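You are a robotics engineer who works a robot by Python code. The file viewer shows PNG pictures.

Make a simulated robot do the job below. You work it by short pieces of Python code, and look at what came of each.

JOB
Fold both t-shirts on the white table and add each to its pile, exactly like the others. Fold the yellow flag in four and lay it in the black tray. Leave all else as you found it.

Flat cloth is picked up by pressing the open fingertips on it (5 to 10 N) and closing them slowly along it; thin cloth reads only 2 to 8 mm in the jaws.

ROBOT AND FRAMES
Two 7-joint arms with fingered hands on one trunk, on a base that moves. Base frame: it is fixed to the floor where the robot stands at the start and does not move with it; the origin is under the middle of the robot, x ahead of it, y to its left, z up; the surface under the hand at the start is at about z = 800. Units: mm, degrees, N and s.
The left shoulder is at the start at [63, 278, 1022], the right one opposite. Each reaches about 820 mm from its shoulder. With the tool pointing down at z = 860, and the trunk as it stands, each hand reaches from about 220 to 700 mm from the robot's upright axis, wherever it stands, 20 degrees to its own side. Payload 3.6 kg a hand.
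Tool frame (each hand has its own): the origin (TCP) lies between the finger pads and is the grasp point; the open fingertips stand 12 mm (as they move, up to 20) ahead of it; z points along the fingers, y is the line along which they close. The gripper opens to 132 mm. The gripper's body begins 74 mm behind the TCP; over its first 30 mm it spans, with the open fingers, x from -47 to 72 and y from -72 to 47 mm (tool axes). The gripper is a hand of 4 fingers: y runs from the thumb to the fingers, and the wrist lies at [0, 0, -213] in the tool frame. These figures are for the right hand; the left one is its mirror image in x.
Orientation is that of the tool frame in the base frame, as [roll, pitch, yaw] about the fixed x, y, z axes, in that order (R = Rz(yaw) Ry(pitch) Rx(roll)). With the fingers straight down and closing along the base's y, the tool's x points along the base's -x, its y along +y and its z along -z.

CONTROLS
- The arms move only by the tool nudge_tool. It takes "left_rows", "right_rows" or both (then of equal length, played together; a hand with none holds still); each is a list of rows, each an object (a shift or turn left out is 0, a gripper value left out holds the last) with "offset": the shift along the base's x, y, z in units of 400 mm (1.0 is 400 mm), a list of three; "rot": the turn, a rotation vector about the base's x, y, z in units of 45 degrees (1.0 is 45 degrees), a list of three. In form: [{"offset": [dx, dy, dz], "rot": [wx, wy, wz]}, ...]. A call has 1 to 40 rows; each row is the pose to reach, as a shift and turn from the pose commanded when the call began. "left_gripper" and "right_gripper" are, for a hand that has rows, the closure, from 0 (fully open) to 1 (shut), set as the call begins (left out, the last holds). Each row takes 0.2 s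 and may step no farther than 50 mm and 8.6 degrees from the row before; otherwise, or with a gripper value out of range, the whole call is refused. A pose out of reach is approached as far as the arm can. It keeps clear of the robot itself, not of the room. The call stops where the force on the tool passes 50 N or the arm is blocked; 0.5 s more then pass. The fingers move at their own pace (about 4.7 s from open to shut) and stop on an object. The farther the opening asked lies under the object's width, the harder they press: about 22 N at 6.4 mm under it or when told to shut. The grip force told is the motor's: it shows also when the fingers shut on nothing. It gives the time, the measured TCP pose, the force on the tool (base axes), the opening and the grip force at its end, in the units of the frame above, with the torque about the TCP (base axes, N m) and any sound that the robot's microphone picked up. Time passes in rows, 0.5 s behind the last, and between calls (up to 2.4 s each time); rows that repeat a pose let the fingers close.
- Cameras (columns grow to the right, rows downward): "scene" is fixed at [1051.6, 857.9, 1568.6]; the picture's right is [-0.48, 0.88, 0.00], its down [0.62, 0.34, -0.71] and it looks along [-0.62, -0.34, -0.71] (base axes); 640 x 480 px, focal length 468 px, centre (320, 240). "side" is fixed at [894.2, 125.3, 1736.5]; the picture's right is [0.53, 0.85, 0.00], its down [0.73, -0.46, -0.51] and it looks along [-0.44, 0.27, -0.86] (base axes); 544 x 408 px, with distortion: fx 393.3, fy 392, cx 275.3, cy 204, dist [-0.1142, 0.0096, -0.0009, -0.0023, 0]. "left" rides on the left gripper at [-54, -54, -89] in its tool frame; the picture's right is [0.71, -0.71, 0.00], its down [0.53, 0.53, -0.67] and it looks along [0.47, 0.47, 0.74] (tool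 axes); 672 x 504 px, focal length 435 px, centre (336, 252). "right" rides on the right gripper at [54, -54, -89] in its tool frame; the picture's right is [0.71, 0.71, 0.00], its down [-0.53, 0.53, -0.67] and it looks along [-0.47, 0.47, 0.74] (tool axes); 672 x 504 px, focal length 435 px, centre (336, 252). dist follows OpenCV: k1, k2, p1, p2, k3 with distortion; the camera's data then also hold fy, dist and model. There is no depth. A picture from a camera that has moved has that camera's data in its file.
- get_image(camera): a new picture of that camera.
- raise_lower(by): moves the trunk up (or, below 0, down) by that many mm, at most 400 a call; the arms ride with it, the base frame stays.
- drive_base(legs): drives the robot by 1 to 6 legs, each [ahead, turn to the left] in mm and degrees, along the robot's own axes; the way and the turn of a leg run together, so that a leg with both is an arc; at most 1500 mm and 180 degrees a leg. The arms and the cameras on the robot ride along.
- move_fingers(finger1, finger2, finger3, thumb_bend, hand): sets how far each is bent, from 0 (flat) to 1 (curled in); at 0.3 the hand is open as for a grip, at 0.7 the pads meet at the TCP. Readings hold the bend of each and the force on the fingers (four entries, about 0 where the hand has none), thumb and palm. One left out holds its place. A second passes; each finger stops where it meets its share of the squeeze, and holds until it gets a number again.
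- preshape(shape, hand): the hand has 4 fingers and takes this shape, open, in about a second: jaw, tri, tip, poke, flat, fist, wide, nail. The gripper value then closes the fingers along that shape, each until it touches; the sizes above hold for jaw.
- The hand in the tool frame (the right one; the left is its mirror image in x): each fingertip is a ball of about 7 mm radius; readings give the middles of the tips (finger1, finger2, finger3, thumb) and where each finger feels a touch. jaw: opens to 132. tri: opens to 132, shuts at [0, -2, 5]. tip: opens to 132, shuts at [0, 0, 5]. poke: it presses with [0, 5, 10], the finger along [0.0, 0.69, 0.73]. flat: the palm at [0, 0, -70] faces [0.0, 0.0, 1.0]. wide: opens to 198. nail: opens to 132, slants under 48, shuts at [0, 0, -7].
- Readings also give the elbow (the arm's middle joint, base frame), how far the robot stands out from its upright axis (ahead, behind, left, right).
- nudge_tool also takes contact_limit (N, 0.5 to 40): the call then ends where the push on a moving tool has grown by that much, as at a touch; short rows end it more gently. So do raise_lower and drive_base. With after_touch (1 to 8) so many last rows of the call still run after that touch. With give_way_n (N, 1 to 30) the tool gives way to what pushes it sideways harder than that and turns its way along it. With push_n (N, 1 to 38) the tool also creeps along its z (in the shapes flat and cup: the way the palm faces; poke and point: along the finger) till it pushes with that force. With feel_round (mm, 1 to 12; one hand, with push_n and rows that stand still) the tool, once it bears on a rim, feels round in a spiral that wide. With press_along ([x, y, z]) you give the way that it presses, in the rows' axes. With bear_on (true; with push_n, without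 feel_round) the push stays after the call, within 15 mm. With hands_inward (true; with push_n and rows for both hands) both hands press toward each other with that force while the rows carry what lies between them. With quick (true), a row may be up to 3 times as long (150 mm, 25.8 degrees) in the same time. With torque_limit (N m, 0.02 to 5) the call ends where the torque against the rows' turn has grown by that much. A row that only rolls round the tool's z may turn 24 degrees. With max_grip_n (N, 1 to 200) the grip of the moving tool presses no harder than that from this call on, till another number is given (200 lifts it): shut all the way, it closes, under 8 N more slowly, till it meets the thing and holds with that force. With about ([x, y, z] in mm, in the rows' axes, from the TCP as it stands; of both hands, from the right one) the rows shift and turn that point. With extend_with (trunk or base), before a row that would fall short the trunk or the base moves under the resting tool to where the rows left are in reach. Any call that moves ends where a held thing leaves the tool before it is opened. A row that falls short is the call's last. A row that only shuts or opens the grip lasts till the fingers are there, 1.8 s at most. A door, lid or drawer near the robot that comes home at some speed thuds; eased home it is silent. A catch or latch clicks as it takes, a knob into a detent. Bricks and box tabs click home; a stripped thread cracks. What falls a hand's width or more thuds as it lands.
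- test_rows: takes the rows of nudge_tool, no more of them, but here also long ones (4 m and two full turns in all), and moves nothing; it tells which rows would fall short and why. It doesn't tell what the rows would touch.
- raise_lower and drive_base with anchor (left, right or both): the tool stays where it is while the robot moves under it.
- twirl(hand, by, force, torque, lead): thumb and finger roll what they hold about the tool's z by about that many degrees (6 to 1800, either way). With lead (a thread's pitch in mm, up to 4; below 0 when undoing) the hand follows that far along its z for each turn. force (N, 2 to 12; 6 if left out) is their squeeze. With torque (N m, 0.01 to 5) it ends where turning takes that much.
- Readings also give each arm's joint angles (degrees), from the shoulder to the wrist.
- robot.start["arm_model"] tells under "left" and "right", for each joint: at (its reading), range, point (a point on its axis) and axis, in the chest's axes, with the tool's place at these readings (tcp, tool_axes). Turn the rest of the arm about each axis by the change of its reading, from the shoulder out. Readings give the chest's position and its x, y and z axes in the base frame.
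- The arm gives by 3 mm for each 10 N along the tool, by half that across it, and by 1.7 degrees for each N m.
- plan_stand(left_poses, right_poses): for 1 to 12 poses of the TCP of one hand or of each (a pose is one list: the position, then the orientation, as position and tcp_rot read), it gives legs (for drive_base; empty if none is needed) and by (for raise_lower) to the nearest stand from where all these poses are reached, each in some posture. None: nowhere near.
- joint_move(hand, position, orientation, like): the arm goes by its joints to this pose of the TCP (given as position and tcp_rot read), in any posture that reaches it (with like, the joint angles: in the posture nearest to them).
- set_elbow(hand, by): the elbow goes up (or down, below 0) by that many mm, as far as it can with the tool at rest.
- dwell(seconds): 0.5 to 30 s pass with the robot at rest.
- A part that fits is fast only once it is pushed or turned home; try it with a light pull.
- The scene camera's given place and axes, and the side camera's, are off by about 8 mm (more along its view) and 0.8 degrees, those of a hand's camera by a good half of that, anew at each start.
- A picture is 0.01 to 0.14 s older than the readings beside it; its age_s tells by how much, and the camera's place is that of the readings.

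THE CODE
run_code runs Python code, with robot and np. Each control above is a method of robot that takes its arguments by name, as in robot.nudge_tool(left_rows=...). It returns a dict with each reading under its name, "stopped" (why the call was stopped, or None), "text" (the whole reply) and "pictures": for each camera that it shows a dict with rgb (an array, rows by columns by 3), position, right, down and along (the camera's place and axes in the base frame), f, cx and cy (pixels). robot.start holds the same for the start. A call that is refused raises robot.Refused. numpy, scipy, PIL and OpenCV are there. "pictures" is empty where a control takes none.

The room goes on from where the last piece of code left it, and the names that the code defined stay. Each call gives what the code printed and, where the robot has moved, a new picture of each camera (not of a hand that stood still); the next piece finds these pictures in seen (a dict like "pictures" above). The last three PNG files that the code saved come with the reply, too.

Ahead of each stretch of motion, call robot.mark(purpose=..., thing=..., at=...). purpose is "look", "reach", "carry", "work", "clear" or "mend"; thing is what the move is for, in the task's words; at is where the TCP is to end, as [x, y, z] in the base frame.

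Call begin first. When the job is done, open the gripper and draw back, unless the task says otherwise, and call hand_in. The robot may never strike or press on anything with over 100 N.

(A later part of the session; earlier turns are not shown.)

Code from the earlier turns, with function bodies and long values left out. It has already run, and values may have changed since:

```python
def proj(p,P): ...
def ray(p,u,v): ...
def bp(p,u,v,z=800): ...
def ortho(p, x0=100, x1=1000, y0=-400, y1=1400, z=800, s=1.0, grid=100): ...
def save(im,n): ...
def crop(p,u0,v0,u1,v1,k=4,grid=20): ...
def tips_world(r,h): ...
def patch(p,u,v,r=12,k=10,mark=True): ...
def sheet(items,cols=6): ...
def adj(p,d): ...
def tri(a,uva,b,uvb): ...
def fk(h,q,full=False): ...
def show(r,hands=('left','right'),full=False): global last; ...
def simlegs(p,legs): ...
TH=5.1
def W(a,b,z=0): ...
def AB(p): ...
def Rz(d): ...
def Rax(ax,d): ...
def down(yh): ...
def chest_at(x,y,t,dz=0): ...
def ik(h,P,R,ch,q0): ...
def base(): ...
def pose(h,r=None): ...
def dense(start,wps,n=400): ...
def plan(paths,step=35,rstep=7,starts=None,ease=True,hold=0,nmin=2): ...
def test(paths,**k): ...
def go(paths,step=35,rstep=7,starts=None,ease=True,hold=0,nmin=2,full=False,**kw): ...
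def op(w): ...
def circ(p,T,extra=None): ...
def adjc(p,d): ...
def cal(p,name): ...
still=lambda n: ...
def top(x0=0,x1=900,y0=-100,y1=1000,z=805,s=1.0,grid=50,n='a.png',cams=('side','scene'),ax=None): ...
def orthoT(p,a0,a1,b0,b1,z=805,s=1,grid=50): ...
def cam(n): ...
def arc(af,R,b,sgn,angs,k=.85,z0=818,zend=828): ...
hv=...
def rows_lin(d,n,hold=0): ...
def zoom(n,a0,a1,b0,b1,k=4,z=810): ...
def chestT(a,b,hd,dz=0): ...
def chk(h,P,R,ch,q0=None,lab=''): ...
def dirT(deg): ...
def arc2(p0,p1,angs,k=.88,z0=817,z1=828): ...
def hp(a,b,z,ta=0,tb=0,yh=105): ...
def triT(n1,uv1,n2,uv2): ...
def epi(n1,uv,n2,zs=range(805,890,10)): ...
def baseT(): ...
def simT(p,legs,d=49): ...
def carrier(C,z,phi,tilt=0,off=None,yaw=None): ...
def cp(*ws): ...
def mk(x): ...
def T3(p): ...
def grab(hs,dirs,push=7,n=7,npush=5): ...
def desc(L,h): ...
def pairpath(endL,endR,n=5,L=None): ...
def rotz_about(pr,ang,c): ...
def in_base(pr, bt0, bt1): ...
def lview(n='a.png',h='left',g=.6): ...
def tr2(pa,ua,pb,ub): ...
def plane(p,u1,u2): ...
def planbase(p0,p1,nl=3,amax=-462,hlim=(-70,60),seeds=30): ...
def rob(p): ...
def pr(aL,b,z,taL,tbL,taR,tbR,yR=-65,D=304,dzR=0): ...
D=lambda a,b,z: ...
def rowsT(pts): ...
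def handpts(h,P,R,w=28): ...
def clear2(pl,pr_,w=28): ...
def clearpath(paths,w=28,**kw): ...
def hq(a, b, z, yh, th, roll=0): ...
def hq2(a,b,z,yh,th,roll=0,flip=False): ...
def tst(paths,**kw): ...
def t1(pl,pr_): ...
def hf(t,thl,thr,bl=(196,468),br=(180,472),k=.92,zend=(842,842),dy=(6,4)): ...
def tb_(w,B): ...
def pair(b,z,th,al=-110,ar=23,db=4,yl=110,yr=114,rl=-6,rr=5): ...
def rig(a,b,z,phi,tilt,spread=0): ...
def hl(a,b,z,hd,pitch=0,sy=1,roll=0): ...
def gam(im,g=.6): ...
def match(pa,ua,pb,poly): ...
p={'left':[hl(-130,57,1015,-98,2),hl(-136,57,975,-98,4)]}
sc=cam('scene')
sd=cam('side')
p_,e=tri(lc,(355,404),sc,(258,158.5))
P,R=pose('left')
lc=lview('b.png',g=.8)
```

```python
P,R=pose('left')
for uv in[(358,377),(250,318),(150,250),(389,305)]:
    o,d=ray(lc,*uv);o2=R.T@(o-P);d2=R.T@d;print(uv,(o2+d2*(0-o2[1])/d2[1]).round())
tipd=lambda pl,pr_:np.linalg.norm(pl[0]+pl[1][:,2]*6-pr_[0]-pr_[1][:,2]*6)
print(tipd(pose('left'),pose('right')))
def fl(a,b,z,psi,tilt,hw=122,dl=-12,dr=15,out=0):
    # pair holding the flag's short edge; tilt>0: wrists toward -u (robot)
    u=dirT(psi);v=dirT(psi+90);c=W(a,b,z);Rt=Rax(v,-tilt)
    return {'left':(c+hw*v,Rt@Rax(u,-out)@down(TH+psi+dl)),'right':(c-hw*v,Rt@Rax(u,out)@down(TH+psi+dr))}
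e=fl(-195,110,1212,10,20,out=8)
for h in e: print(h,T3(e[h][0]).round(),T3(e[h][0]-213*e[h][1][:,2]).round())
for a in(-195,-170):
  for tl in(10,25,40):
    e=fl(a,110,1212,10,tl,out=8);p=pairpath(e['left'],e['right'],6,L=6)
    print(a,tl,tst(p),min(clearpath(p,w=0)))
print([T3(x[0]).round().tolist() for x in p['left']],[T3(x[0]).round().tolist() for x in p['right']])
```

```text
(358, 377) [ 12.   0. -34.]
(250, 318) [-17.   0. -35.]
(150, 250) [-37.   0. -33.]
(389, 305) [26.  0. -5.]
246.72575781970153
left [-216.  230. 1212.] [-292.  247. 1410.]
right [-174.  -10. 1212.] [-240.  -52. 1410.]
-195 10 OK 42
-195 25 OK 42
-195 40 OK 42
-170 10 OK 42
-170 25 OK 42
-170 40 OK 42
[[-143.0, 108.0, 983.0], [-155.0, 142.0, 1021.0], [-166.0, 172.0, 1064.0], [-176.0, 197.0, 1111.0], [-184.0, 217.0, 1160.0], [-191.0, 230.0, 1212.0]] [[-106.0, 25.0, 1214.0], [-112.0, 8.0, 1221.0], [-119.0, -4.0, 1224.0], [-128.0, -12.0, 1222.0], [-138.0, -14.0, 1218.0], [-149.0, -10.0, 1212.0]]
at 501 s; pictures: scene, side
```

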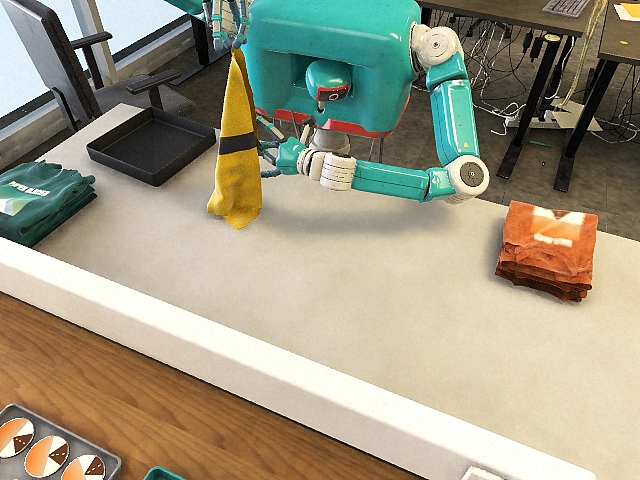

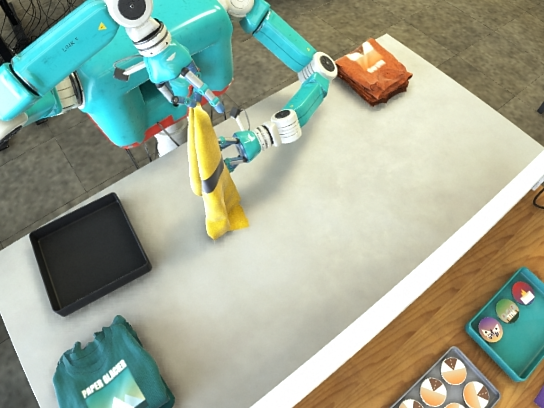

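```python
e=fl(-188,110,1222,10,20,out=8)
e['left']=(e['left'][0]-np.array([0,0,16.]),e['left'][1])
p=pairpath(e['left'],e['right'],6,L=6)
print(tst(p),tipd(e['left'],e['right']))
robot.mark(purpose='work',thing='yellow flag',at=e['left'][0].tolist())
r=go(p,step=24,rstep=6.5,hold=3,full=True)
sc=cam('scene');sd=cam('side')
save(np.hstack([crop(sc,200,0,420,260,3),crop(sd,120,20,340,280,3)]),'a.png')
```

```text
OK 242.85755388430954
t 504.3 stopped None base [-48.9, 301.6, 9.8] chest [-39.8, 304.9, 1092.1]
  left [217.3, 458.3, 1206.5] [158.9, 3.3, 91.0] F [4.9, 4.5, -1.3] w 0.0 gf 22.5
    tips [[-75.0, 0.3, 4.0], [-0.1, 3.3, 9.4], [76.8, 0.2, 3.9], [0.1, -3.1, 5.7]] bend [0.28, 0.67, 0.26, 0.7] ff [0.0, 0.0, 0.0, 0.0, 0.1, 0.0] 
    q [127.2, 59.1, -56.6, 118.2, -58.1, 98.4, -91.9] elbow [124.0, 744.9, 1325.0]
  right [281.4, 223.3, 1222.2] [158.7, -1.8, 122.0] F [-1.3, 0.1, -0.6] w 0.0 gf 22.1
    tips [[75.9, 0.3, 3.7], [-0.1, 7.6, 5.8], [-75.0, -0.2, 3.0], [-0.4, -4.1, 5.0]] bend [0.26, 0.69, 0.28, 0.7] ff [0.0, 0.1, 0.0, 0.0, 0.0, 0.1] 
    q [136.1, 69.1, -72.0, 115.2, 126.9, -90.3, 60.5] elbow [221.1, -99.9, 1338.1]
  >> ["left joints allow a turn about the tool's z of: [90.0, -280.0]", "right joints allow a turn about the tool's z of: [120.0, -240.0]"]
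at 505 s; pictures: scene, right, left, side, a.png
```

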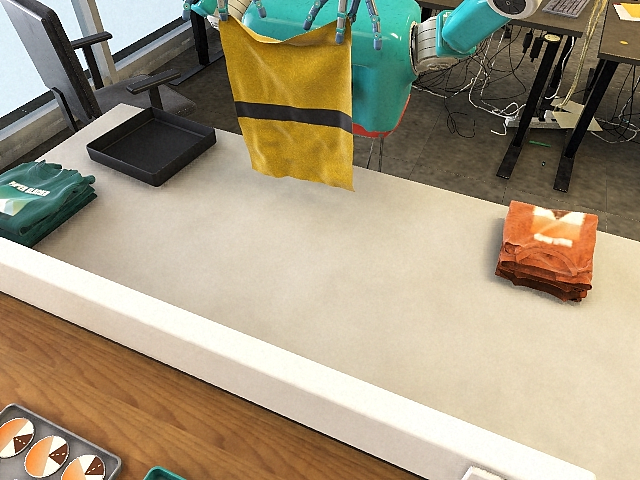

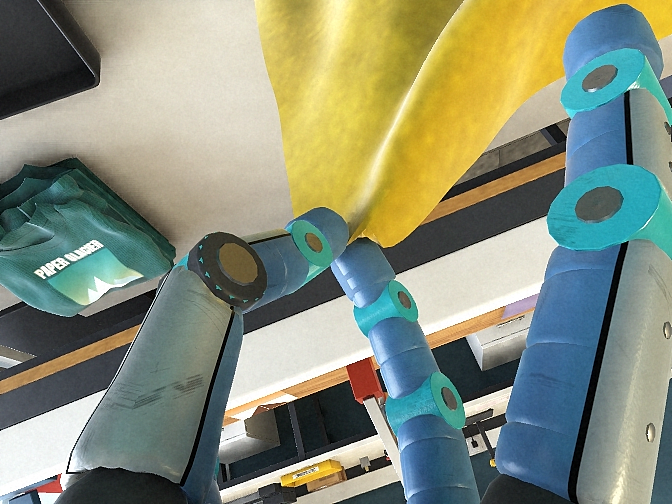

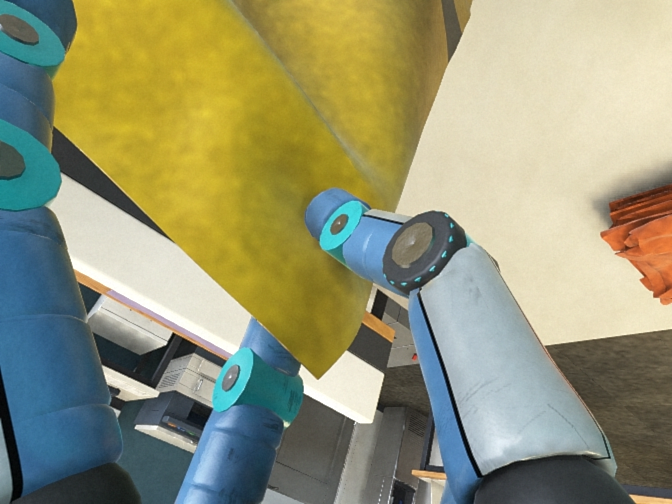

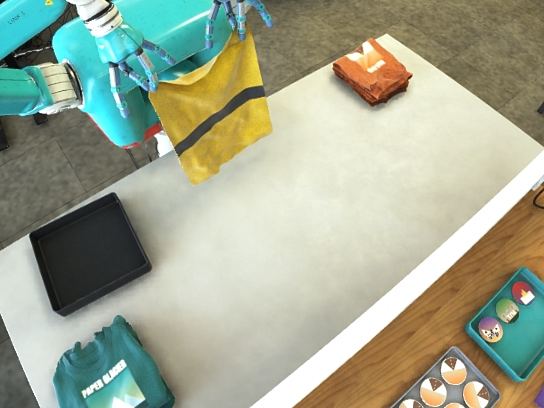

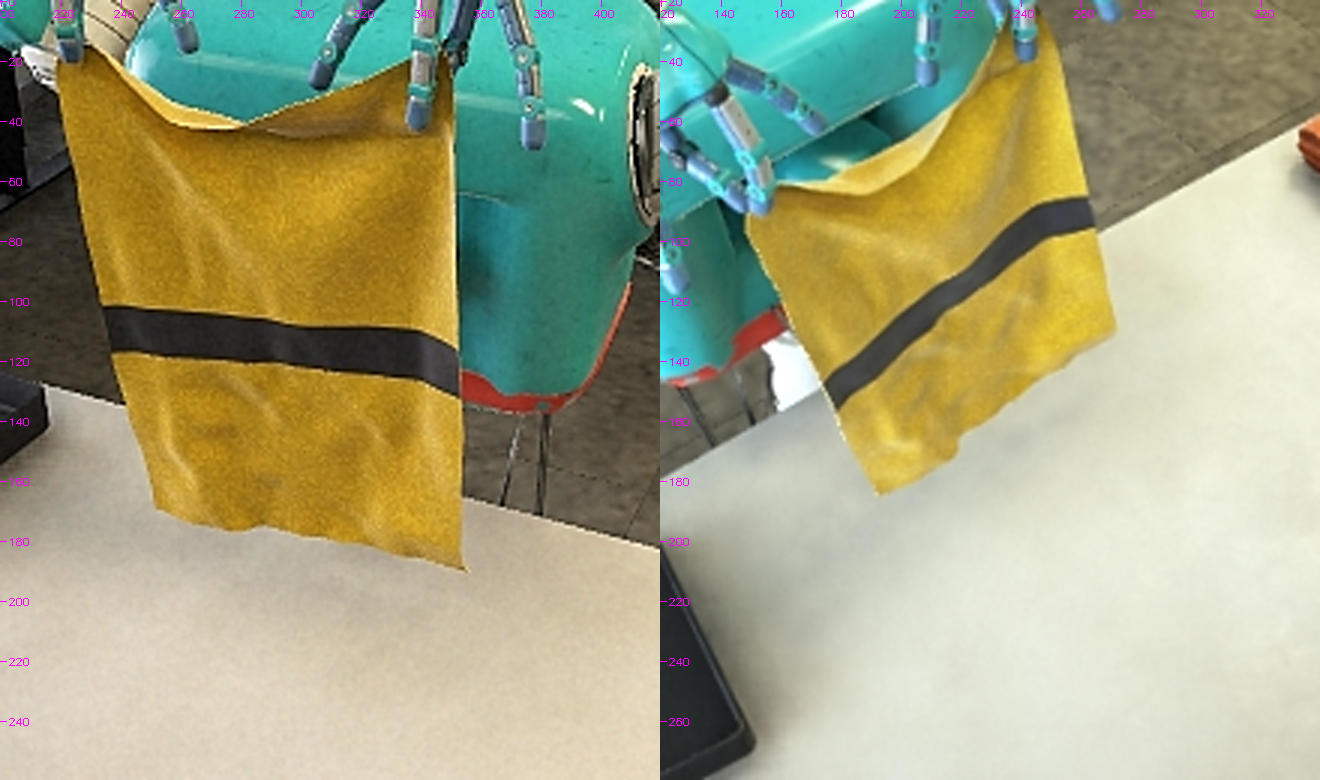

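```python
sc=cam('scene');sd=cam('side')
def ymask(p,thr=.35):
    im=p['rgb'].astype(float);s=(im[...,0]+im[...,1])/2-im[...,2];return s/(im.max(2)+20)>thr
save(np.hstack([crop(sc,200,0,380,210,4),crop(sd,130,0,310,210,4)]),'a.png')
pts={'BR':((251,169),(192,184)),'BL':((355,190),(272,129)),'sR1':((234,101.5),(174,149)),'sR2':((236.5,116),(179,156)),'sL1':((352.5,117),(262.5,86)),'sL2':((353,132),(264.5,96))}
Q={k:tri(sc,v[0],sd,v[1]) for k,v in pts.items()}
for k,v in Q.items(): print(k,T3(v[0]).round(),round(v[1],1))
print(np.linalg.norm(Q['BR'][0]-Q['BL'][0]),[T3(pose(h)[0]).round() for h in('left','right')])
```

```text
BR [-174.   13.  845.] 7.1
BL [-182.  294.  866.] 6.8
sR1 [-157.   -5. 1034.] 1.2
sR2 [-156.   -0. 1002.] 3.6
sL1 [-187.  270. 1047.] 3.0
sL2 [-186.  274. 1012.] 3.6
281.3337697468969 [array([-210.,  230., 1206.]), array([-167.,  -10., 1222.])]
at 506 s; pictures: a.png
```

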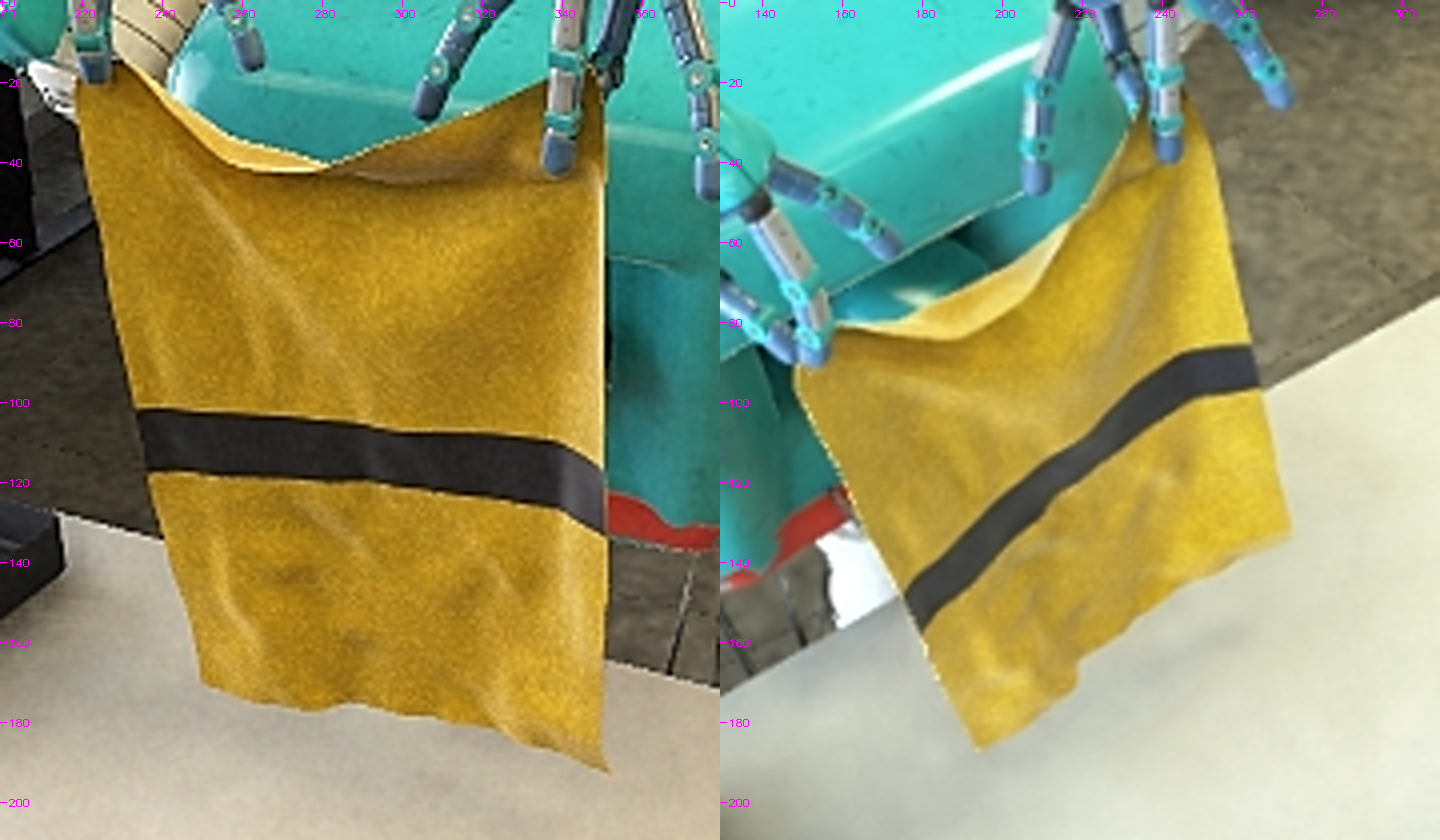

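```python
def fl2(a,z,tilt=20,hw=126,dz=28,b=None,psi=10,out=8,**k):
    if b is None: b=110+(a+188)*np.tan(np.radians(psi))
    e=fl(a,b,z,psi,tilt,hw=hw,out=out,**k);e['left']=(e['left'][0]-np.array([0,0,dz]),e['left'][1]);return e
ws=[fl2(-180,1196,hw=125,dz=26),fl2(-160,1172,hw=126),fl2(-115,1146),fl2(-45,1096),fl2(45,1020,22),fl2(125,952,25)]
print([round(tipd(w['left'],w['right'])) for w in ws])
p=cp(*ws);print(tst(p))
robot.mark(purpose='work',thing='yellow flag',at=ws[-1]['right'][0].tolist())
r=go(p,step=22,hold=2,full=True)
sc=cam('scene');sd=cam('side')
ims=[orthoT(q,-230,200,-80,360,z=805,s=1.7,grid=20) for q in(sc,sd)]
save(np.hstack(ims),'a.png')
```

```text
[250, 252, 252, 252, 252, 252]
OK
t 510.5 stopped None base [-48.9, 301.6, 9.8] chest [-39.3, 305.1, 1091.8]
  left [525.4, 545.5, 923.1] [154.0, 1.9, 90.9] F [5.1, 5.0, -1.1] w 0.0 gf 21.9
    tips [[-75.0, 0.3, 4.0], [-0.1, 3.3, 9.4], [76.8, 0.2, 3.9], [0.1, -3.1, 5.7]] bend [0.28, 0.67, 0.26, 0.7] ff [0.1, 0.0, 0.1, 0.0, 0.0, 0.0] 
    q [90.7, 45.6, -79.5, 86.1, -103.7, 67.0, -124.9] elbow [219.0, 747.1, 1140.0]
  right [590.4, 302.0, 951.2] [153.9, -0.8, 122.2] F [-1.2, 0.4, -0.7] w 0.0 gf 22.5
    tips [[75.9, 0.3, 3.7], [-0.1, 7.6, 5.8], [-75.0, -0.2, 3.0], [-0.4, -4.1, 5.0]] bend [0.26, 0.69, 0.28, 0.7] ff [0.0, 0.0, 0.0, 0.0, 0.0, 0.1] 
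    q [100.5, 41.4, -89.9, 75.5, 92.2, -58.6, 34.9] elbow [352.1, 11.0, 1180.1]
  >> ["left joints allow a turn about the tool's z of: [50.0, -330.0]", "right joints allow a turn about the tool's z of: [140.0, -200.0]"]
at 511 s; pictures: scene, right, left, side, a.png
```

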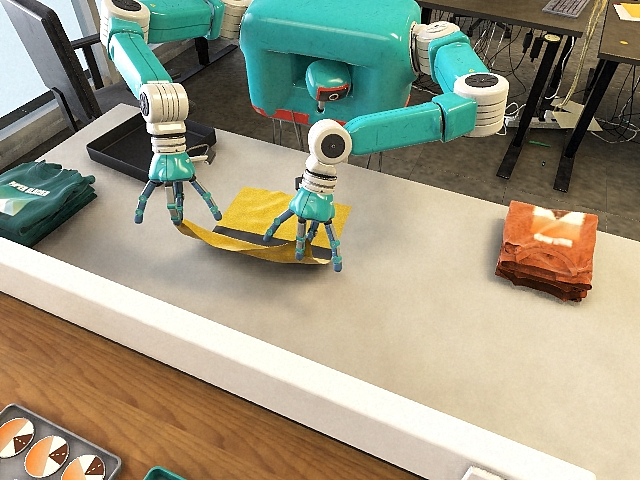

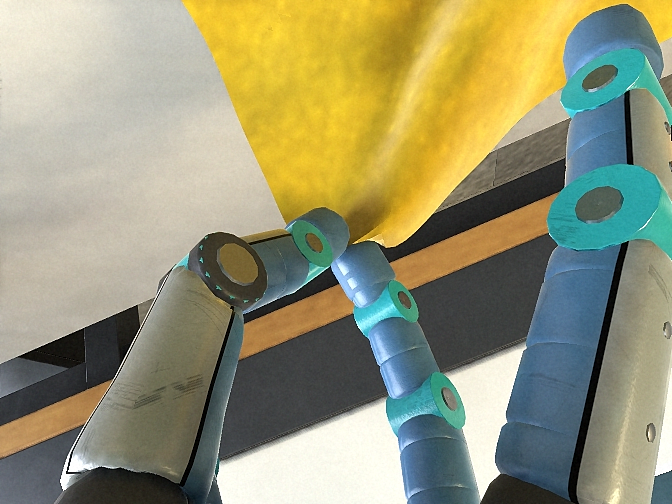

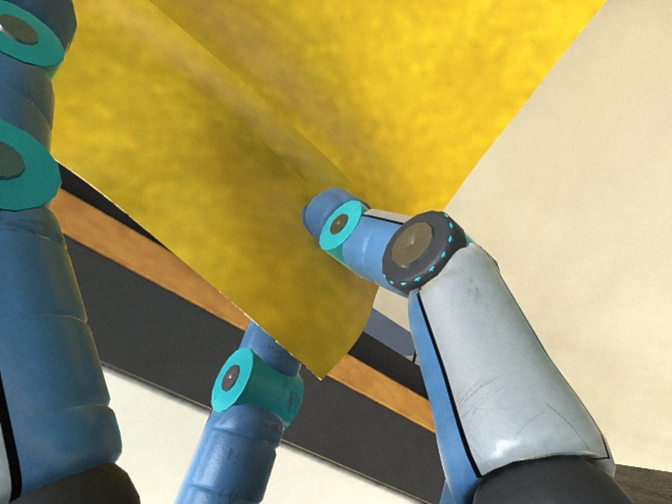

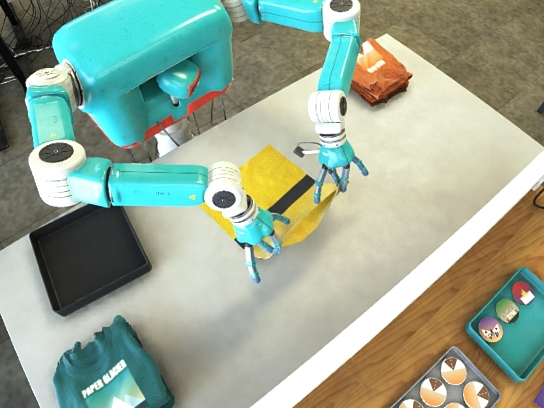

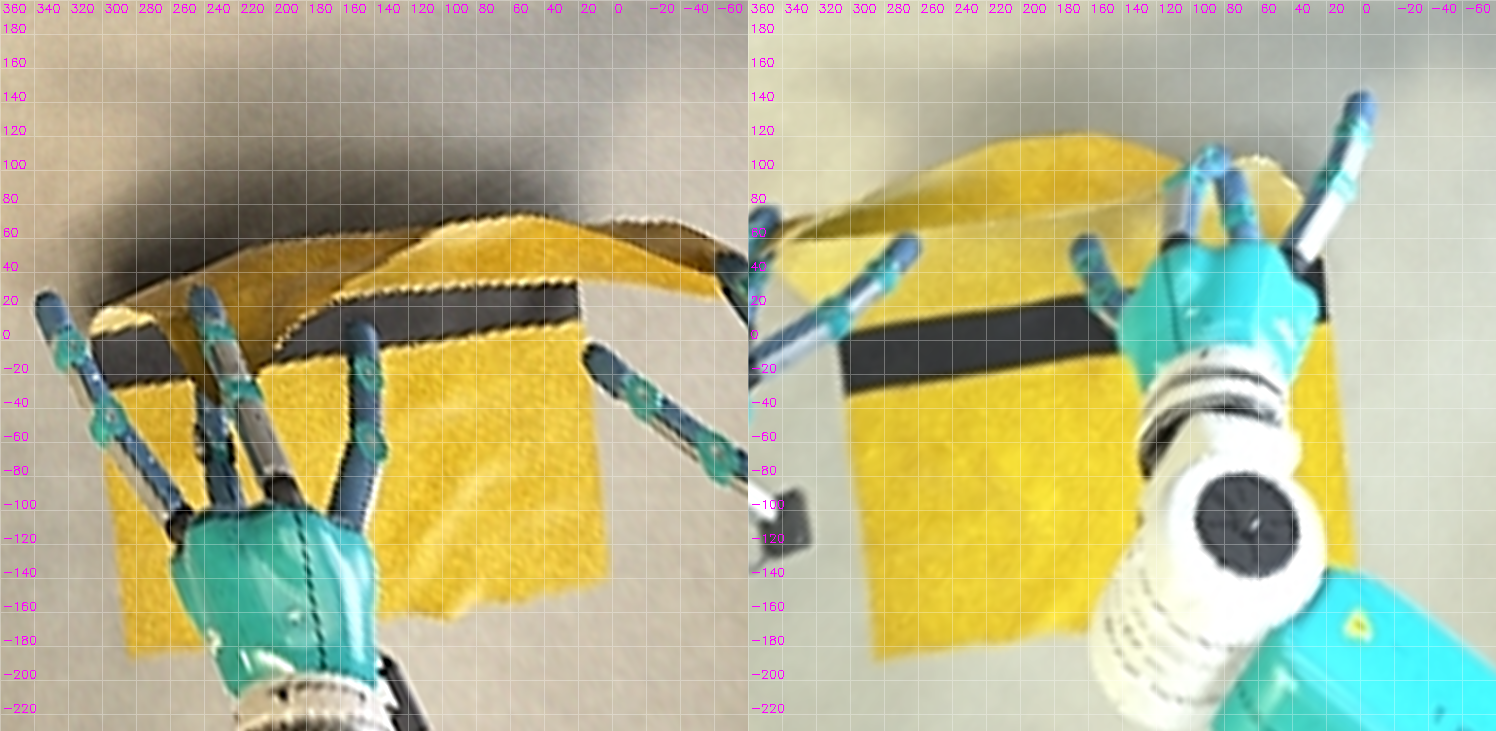

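```python
rc=cam('right');lc=cam('left')
def intool(h,pic,uv,y=0):
    P,R=pose(h);o,d=ray(pic,*uv);o2=R.T@(o-P);d2=R.T@d;return (o2+d2*(y-o2[1])/d2[1]).round()
for uv in[(285,222),(262,165),(230,100),(183,0),(356,239),(388,246),(420,227),(480,165),(560,95)]: print('R',uv,intool('right',rc,uv))
for uv in[(321,379),(250,320),(150,245),(60,165),(363,330),(376,290),(445,210),(520,110)]: print('L',uv,intool('left',lc,uv))
save(np.hstack([gam(crop(rc,240,150,440,300,4),.8),gam(crop(lc,260,250,460,400,4),.8)]),'a.png')
save(np.hstack([crop(sc,160,190,350,290,4),crop(sd,220,170,360,270,4)]),'b.png')
```

```text
R (285, 222) [-27.   0.  42.]
R (262, 165) [-57.   0. 119.]
R (230, 100) [-171.    0.  399.]
R (183, 0) [ 355.    0. -897.]
R (356, 239) [7. 0. 3.]
R (388, 246) [17.  0. -8.]
R (420, 227) [27. -0. -9.]
R (480, 165) [45. -0. -3.]
R (560, 95) [65.  0.  1.]
L (321, 379) [  0.   0. -40.]
L (250, 320) [-18.   0. -36.]
L (150, 245) [-39.   0. -32.]
L (60, 165) [-55.   0. -27.]
L (363, 330) [ 13.   0. -21.]
L (376, 290) [20.  0. -4.]
L (445, 210) [83.  0. 94.]
L (520, 110) [40413.     0. 64818.]
at 511 s; pictures: a.png, b.png
```

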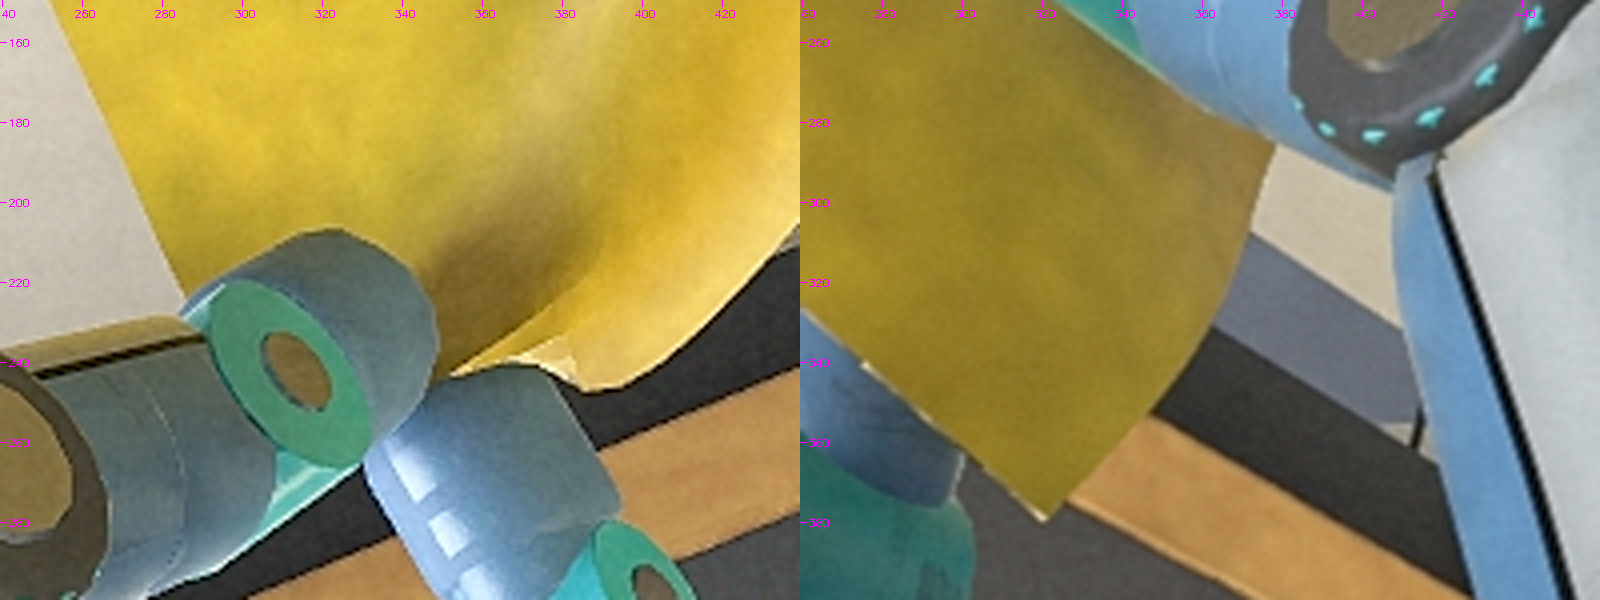

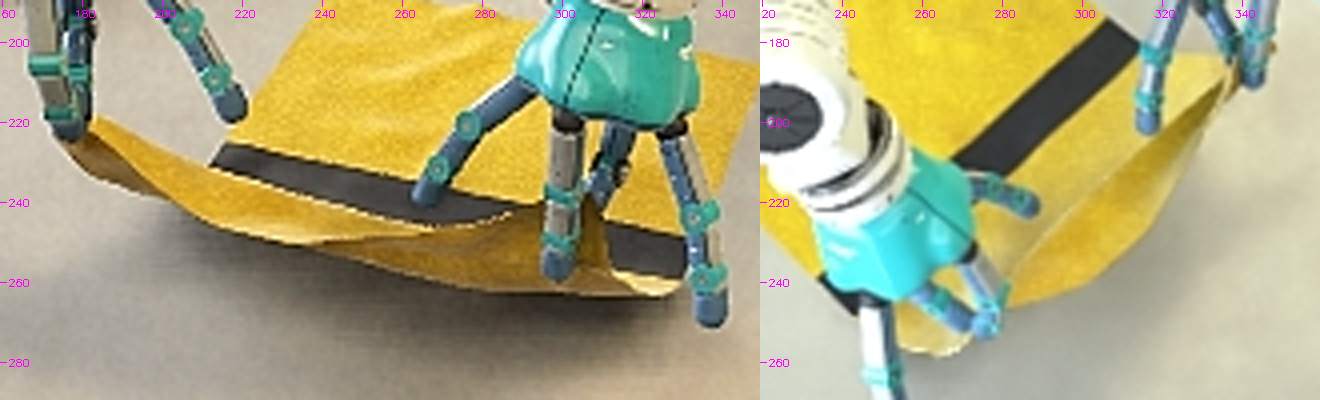

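```python
PS=6.7;u2=np.array([np.cos(np.radians(PS)),np.sin(np.radians(PS))]);v2=np.array([-u2[1],u2[0]])
NL=np.array([-188,285.]);NR=np.array([-140,2.])
def f1(th,tilt,zend=826,offL=-20,offR=10,k=.88,psi=4,outL=10):
    o={}
    for h,N,off,R_,d,s in(('left',NL,offL,139,-12,-outL),('right',NR,offR,178,15,8)):
        q=N+off*v2+(190+R_*np.cos(np.radians(th)))*u2;z=812+(zend-812)*th/180+k*R_*np.sin(np.radians(th))
        Rm=Rax(dirT(psi+90),-tilt)@Rax(dirT(psi),s)@down(TH+psi+d)
        o[h]=(W(q[0],q[1],z)-5*Rm[:,2],Rm)
    return o
ws=[f1(70,27,offL=-26,offR=5,psi=8),f1(95,30,offL=-23,offR=7,psi=7),f1(120,33,offL=-21,offR=9,psi=6),f1(145,35,psi=5),f1(163,35,zend=818)]
for w in ws: print([T3(w[h][0]).round().tolist() for h in w],round(tipd(w['left'],w['right'])))
p=cp(*ws);print(tst(p))
robot.mark(purpose='work',thing='yellow flag',at=f1(180,35)['right'][0].tolist())
r=go(p,step=22,hold=2,full=True)
sc=cam('scene');sd=cam('side')
ims=[orthoT(q,-240,120,-60,360,z=808,s=1.8,grid=20) for q in(sc,sd)]
save(np.hstack(ims),'a.png');hv('b.png',806)
```

```text
[[49.0, 287.0, 937.0], [106.0, 35.0, 969.0]] 259
[[-11.0, 284.0, 946.0], [30.0, 28.0, 980.0]] 259
[[-69.0, 279.0, 931.0], [-43.0, 22.0, 961.0]] 258
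[[-113.0, 275.0, 898.0], [-100.0, 16.0, 917.0]] 258
[[-132.0, 272.0, 857.0], [-124.0, 13.0, 867.0]] 258
OK
t 515.0 stopped stopped in row 17 (left hand): the arm was blocked (forearm on something outside); the commanded pose is now the measured one base [-49.0, 301.6, 9.8] chest [-38.2, 303.9, 1093.0]
  left [302.9, 511.6, 882.8] [143.6, 1.1, 84.0] F [5.1, 4.9, -0.1] w 0.0 gf 22.0
    tips [[-75.0, 0.3, 4.0], [-0.1, 3.3, 9.4], [76.8, 0.2, 3.9], [0.1, -3.1, 5.7]] bend [0.28, 0.67, 0.26, 0.7] ff [0.1, 0.0, 0.1, 0.0, 0.1, 0.0] 
    q [33.1, 28.7, -33.5, 143.7, -154.1, 113.5, -131.2] elbow [97.1, 733.2, 864.9]
  right [330.6, 256.7, 893.8] [143.8, 1.6, 116.9] F [-1.2, 0.1, -0.8] w 0.0 gf 22.1
    tips [[75.9, 0.3, 3.7], [-0.1, 7.6, 5.8], [-75.0, -0.2, 3.0], [-0.4, -4.1, 5.0]] bend [0.26, 0.69, 0.28, 0.7] ff [0.0, 0.0, 0.0, 0.0, 0.0, 0.0] 
    q [126.1, 38.5, -122.7, 143.9, 42.3, -58.2, 131.4] elbow [306.2, 47.8, 1293.1]
  >> ["left joints allow a turn about the tool's z of: [40.0, -300.0]", "right joints allow a turn about the tool's z of: [40.0, -350.0]", 'the left forearm leant on something, up to 45 N', 'hardest press of base, trunk or arm so far: 33 N', 'stops so far: 1', 'stopped in row 17 (left hand): the arm was blocked (forearm on something outside); the commanded pose is now the measured one']
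at 516 s; hardest press of base, trunk or arm so far: 33 N; pictures: scene, right, left, side, a.png, b.png
```

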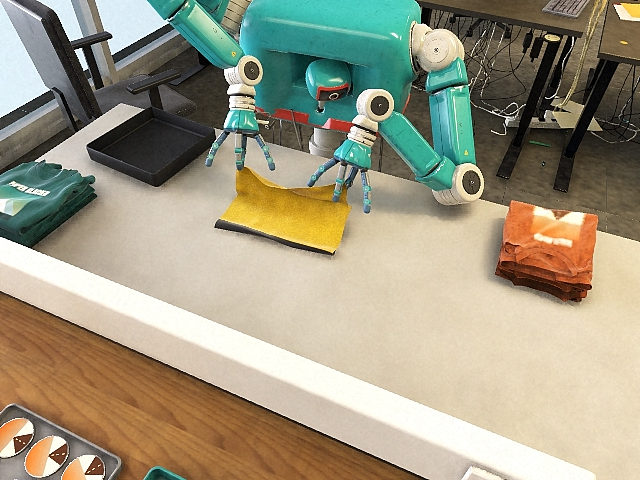

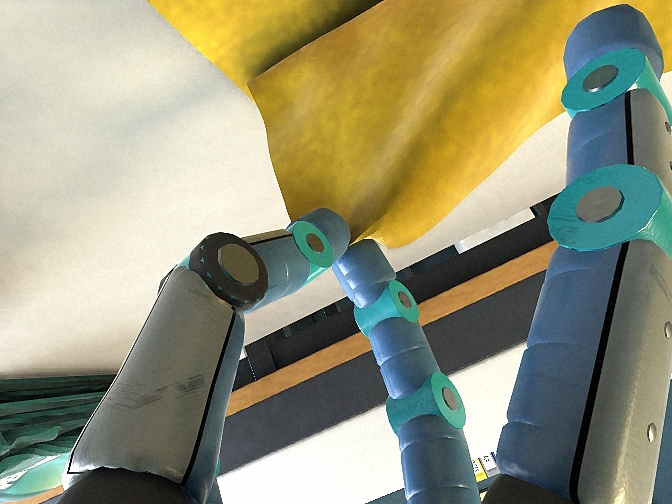

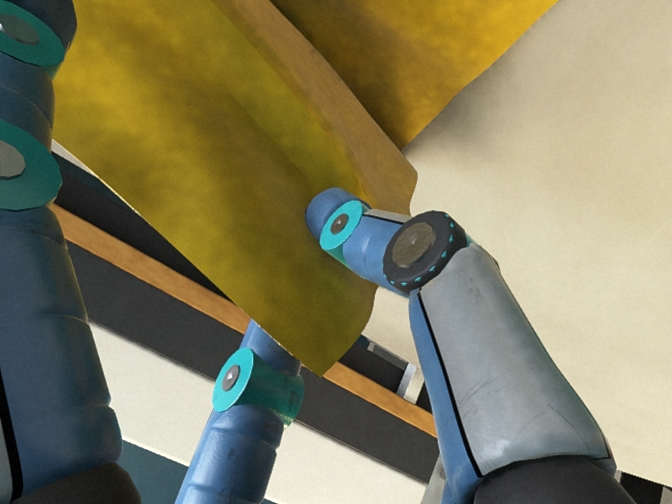

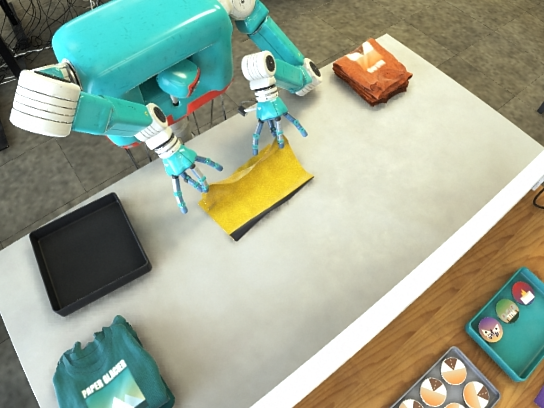

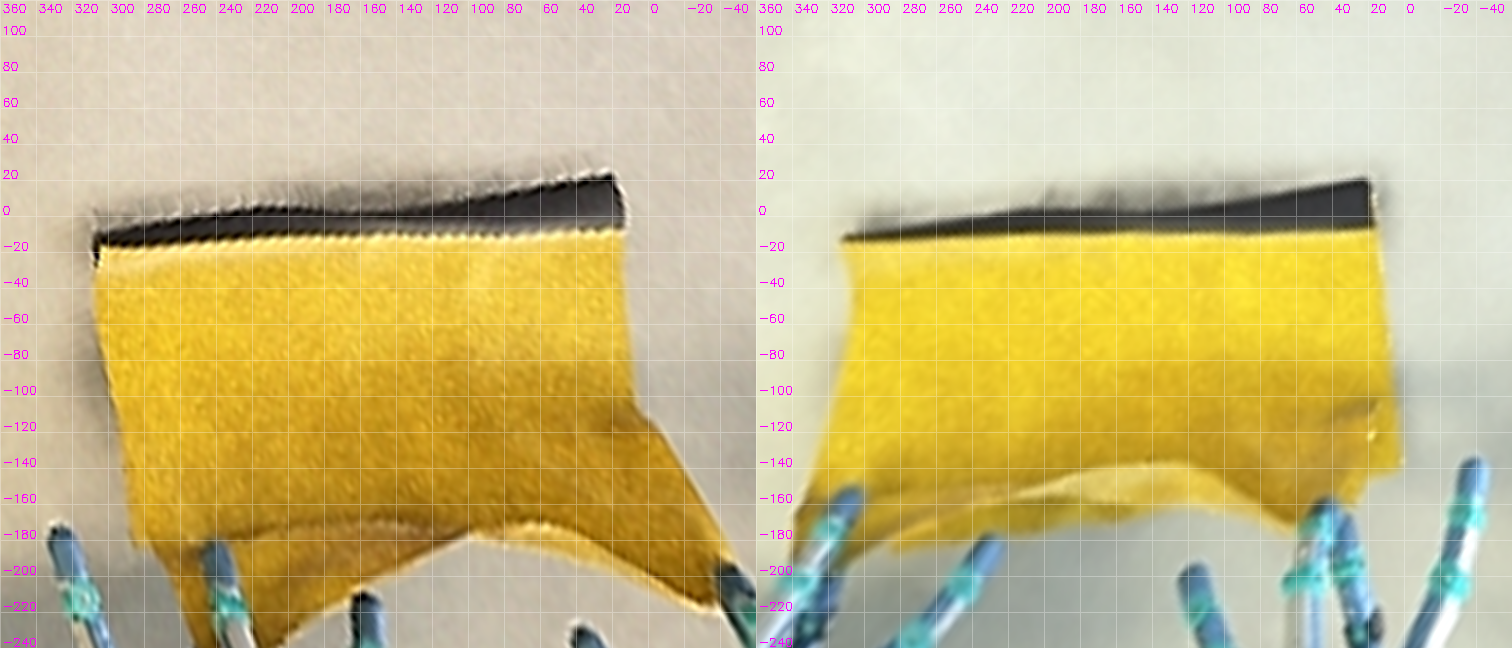

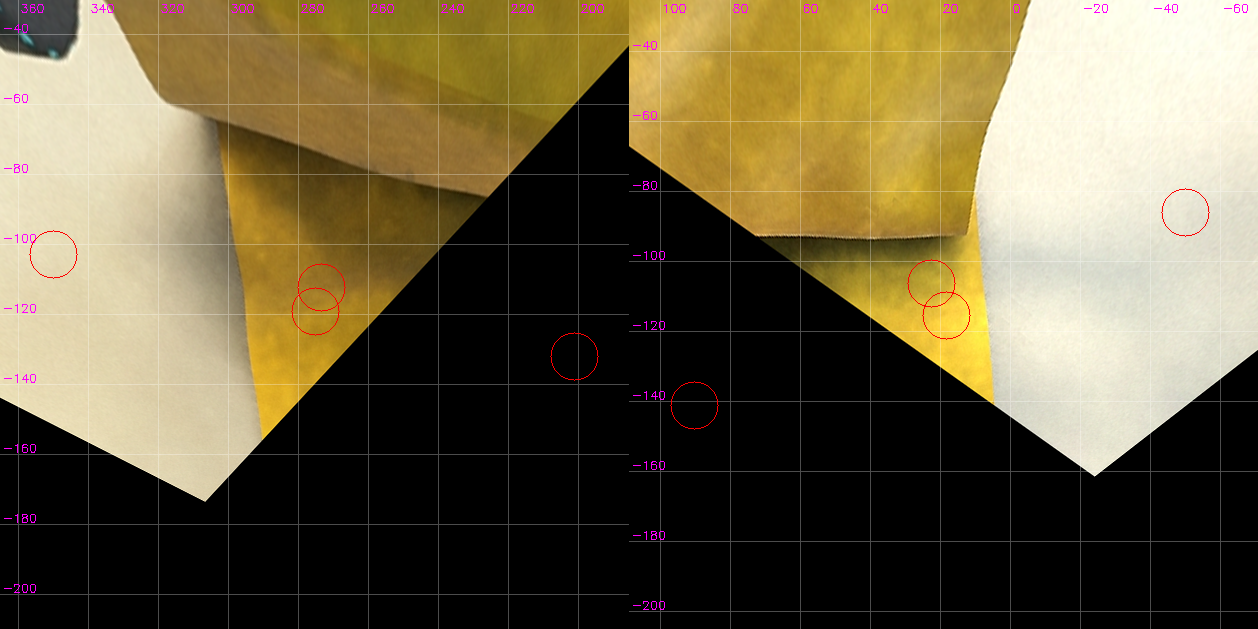

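```python
robot.mark(purpose='mend',thing='yellow flag',at=pose('left')[0].tolist())
r=robot.set_elbow(hand='left',by=220);show(r,full=True);print(r['text'][-500:])
```

```text
t 516.4 stopped None base [-48.9, 301.6, 9.8] chest [-39.5, 304.9, 1092.8]
  left [301.6, 512.0, 883.7] [143.2, 0.8, 84.0] F [4.5, 5.3, -0.2] w 0.0 gf 22.2
    tips [[-75.0, 0.3, 4.0], [-0.1, 3.3, 9.4], [76.8, 0.2, 3.9], [0.1, -3.1, 5.7]] bend [0.28, 0.67, 0.26, 0.7] ff [0.0, 0.1, 0.1, 0.1, 0.1, 0.0] 
    q [35.9, 32.2, -36.5, 144.0, -151.9, 111.7, -126.6] elbow [106.0, 747.9, 882.0]
  right [329.3, 257.4, 895.2] [143.6, 1.7, 116.9] F [-1.4, 0.1, -0.5] w 0.0 gf 22.5
    tips [[75.9, 0.3, 3.7], [-0.1, 7.6, 5.8], [-75.0, -0.2, 3.0], [-0.4, -4.1, 5.0]] bend [0.26, 0.69, 0.28, 0.7] ff [0.1, 0.1, 0.1, 0.1, 0.0, 0.0] 
    q [126.2, 38.6, -122.7, 144.0, 42.2, -58.3, 131.4] elbow [306.2, 47.8, 1293.1]
3.0], [-0.4, -4.1, 5.0]]
right_joint angles: [126.2, 38.6, -122.7, 144.0, 42.2, -58.3, 131.4]
right_elbow: [306.2, 47.8, 1293.1]
the left forearm leant on something, up to 7 N
trunk travel left (down, up): [-370.0, 306.0]
robot x, y, heading: [-48.9, 301.6, 9.8]
stands out: [420.0, 260.0, 480.0, 390.0]
chest position: [-39.5, 304.9, 1092.8]
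chest axes: [[0.9841, 0.1696, -0.0526], [-0.1698, 0.9855, -0.0001], [0.0518, 0.009, 0.9986]]
hardest press of base, trunk or arm so far: 33 N
stops so far: 1
at 517 s; hardest press of base, trunk or arm so far: 33 N; pictures: scene, side
```

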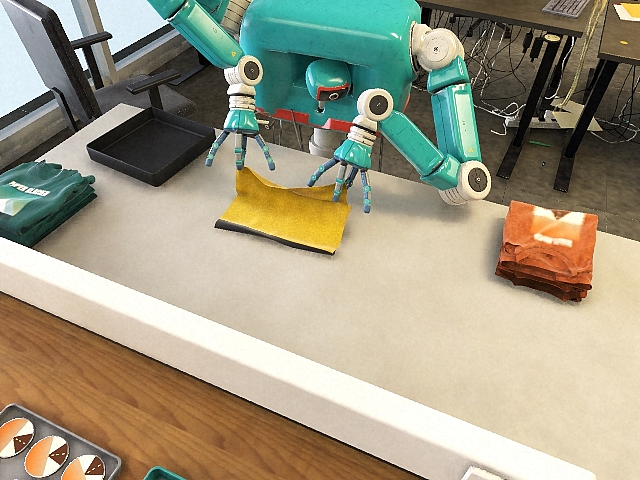

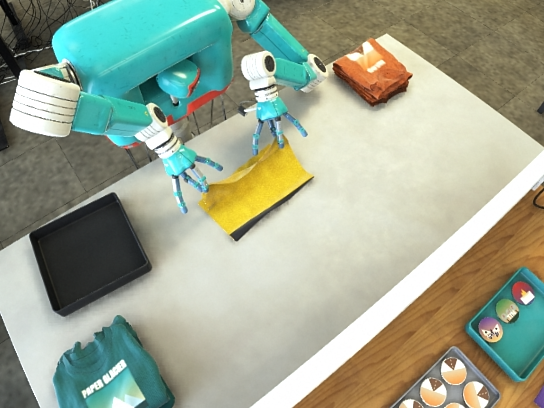

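```python
def f2(uL,hL,uR,hR,tilt,offL=-21,offR=9,psi=6,outL=8,dl=-12,dr=15):
    o={}
    for h,N,off,uu,hh,d,s in(('left',NL,offL,uL,hL,dl,-outL),('right',NR,offR,uR,hR,dr,8)):
        q=N+off*v2+uu*u2
        Rm=Rax(dirT(psi+90),-tilt)@Rax(dirT(psi),s)@down(TH+psi+d)
        o[h]=(W(q[0],q[1],806+hh)-5*Rm[:,2],Rm)
    return o
ws=[f2(98,98,65,122,33,outL=10),f2(135,134,115,168,30,outL=10)]
for w in ws: print([T3(w[h][0]).round().tolist() for h in w],round(tipd(w['left'],w['right'])))
p=cp(*ws);print(tst(p))
robot.mark(purpose='mend',thing='yellow flag',at=ws[-1]['right'][0].tolist())
r=go(p,step=20,full=True)
```

```text
[[-91.0, 276.0, 908.0], [-79.0, 18.0, 932.0]] 258
[[-54.0, 280.0, 944.0], [-29.0, 23.0, 978.0]] 259
OK
t 518.7 stopped None base [-48.9, 301.6, 9.8] chest [-39.5, 305.0, 1092.8]
  left [368.7, 522.9, 943.8] [148.5, 2.5, 85.7] F [5.0, 4.6, -0.5] w 0.0 gf 22.0
    tips [[-75.0, 0.3, 4.0], [-0.1, 3.3, 9.4], [76.8, 0.2, 3.9], [0.1, -3.1, 5.7]] bend [0.28, 0.67, 0.26, 0.7] ff [0.0, 0.0, 0.0, 0.0, 0.0, 0.0] 
    q [59.9, 45.4, -40.7, 128.7, -124.7, 100.5, -115.8] elbow [170.1, 789.0, 1010.0]
  right [415.6, 268.9, 978.0] [149.0, 0.9, 118.1] F [-1.3, 0.3, -0.5] w 0.0 gf 22.3
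    tips [[75.9, 0.3, 3.7], [-0.1, 7.6, 5.8], [-75.0, -0.2, 3.0], [-0.4, -4.1, 5.0]] bend [0.26, 0.69, 0.28, 0.7] ff [0.0, 0.0, 0.0, 0.0, 0.0, 0.0] 
    q [136.7, 49.4, -124.1, 124.9, 80.0, -38.8, 86.8] elbow [265.1, -2.9, 1339.8]
  >> ["left joints allow a turn about the tool's z of: [70.0, -300.0]", "right joints allow a turn about the tool's z of: [90.0, -270.0]", 'hardest press of base, trunk or arm so far: 33 N', 'stops so far: 1']
at 519 s; hardest press of base, trunk or arm so far: 33 N; pictures: scene, right, left, side
```

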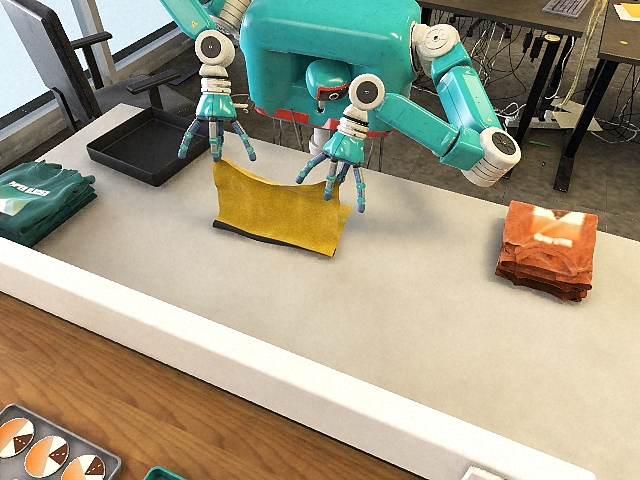

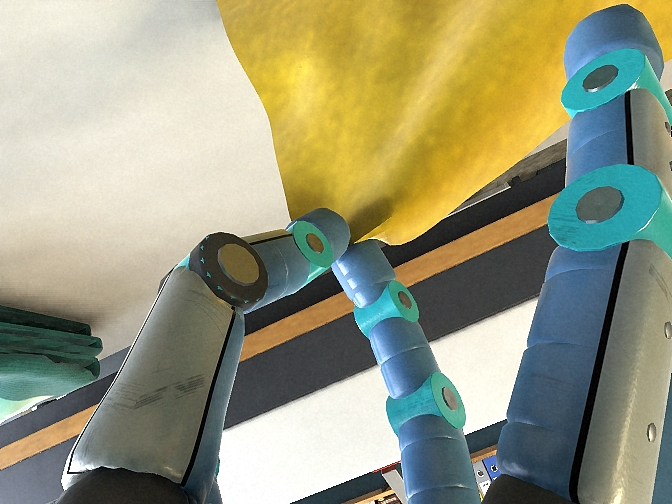

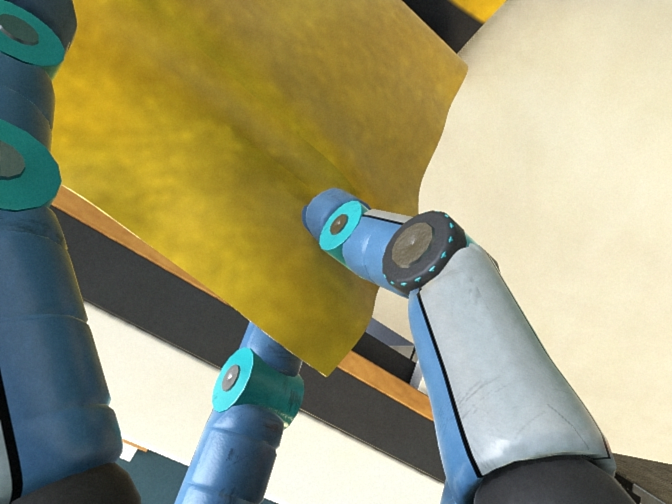

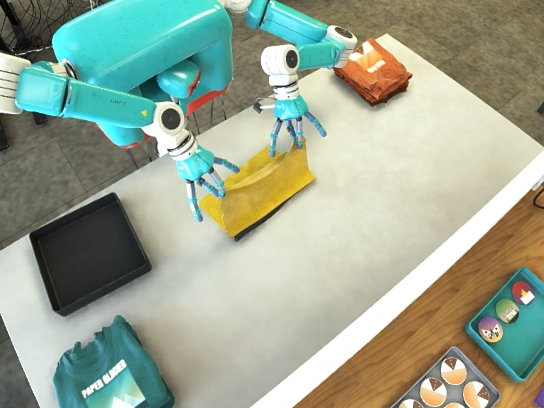

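```python
ws=[f2(172,158,165,193,28,outL=10),f2(240,154,245,187,28,outL=10),f2(325,140,332,172,30,outL=10)]
for w in ws: print([T3(w[h][0]).round().tolist() for h in w],round(tipd(w['left'],w['right'])))
p=cp(*ws);print(tst(p))
r=go(p,step=22,hold=1,full=True)
sc=cam('scene');sd=cam('side')
ims=[orthoT(q,-200,230,-60,380,z=805,s=1.7,grid=20) for q in(sc,sd)]
save(np.hstack(ims),'a.png')
```

```text
[[-17.0, 285.0, 968.0], [21.0, 29.0, 1003.0]] 259
[[50.0, 293.0, 964.0], [100.0, 39.0, 997.0]] 259
[[135.0, 303.0, 950.0], [186.0, 49.0, 982.0]] 259
OK
t 522.0 stopped None base [-48.9, 301.6, 9.8] chest [-39.1, 304.7, 1093.2]
  left [554.9, 560.5, 950.6] [148.8, 2.7, 85.5] F [4.9, 5.0, -0.7] w 0.0 gf 22.2
    tips [[-75.0, 0.3, 4.0], [-0.1, 3.3, 9.4], [76.8, 0.2, 3.9], [0.1, -3.1, 5.7]] bend [0.28, 0.67, 0.26, 0.7] ff [0.0, 0.1, 0.1, 0.1, 0.0, 0.0] 
    q [72.9, 37.8, -45.7, 81.2, -122.1, 81.3, -143.6] elbow [219.0, 739.9, 1052.0]
  right [628.4, 312.8, 981.7] [149.2, 0.4, 117.7] F [-1.6, 0.4, -0.4] w 0.0 gf 22.1
    tips [[75.9, 0.3, 3.7], [-0.1, 7.6, 5.8], [-75.0, -0.2, 3.0], [-0.4, -4.1, 5.0]] bend [0.26, 0.69, 0.28, 0.7] ff [0.1, 0.0, 0.1, 0.0, 0.0, 0.0] 
    q [114.1, 34.9, -112.6, 66.0, 110.7, -45.7, 32.4] elbow [335.9, 58.9, 1235.0]
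  >> ["left joints allow a turn about the tool's z of: [30.0, -340.0]", "right joints allow a turn about the tool's z of: [160.0, -200.0]", 'hardest press of base, trunk or arm so far: 33 N', 'stops so far: 1']
at 522 s; hardest press of base, trunk or arm so far: 33 N; pictures: scene, right, left, side, a.png
```

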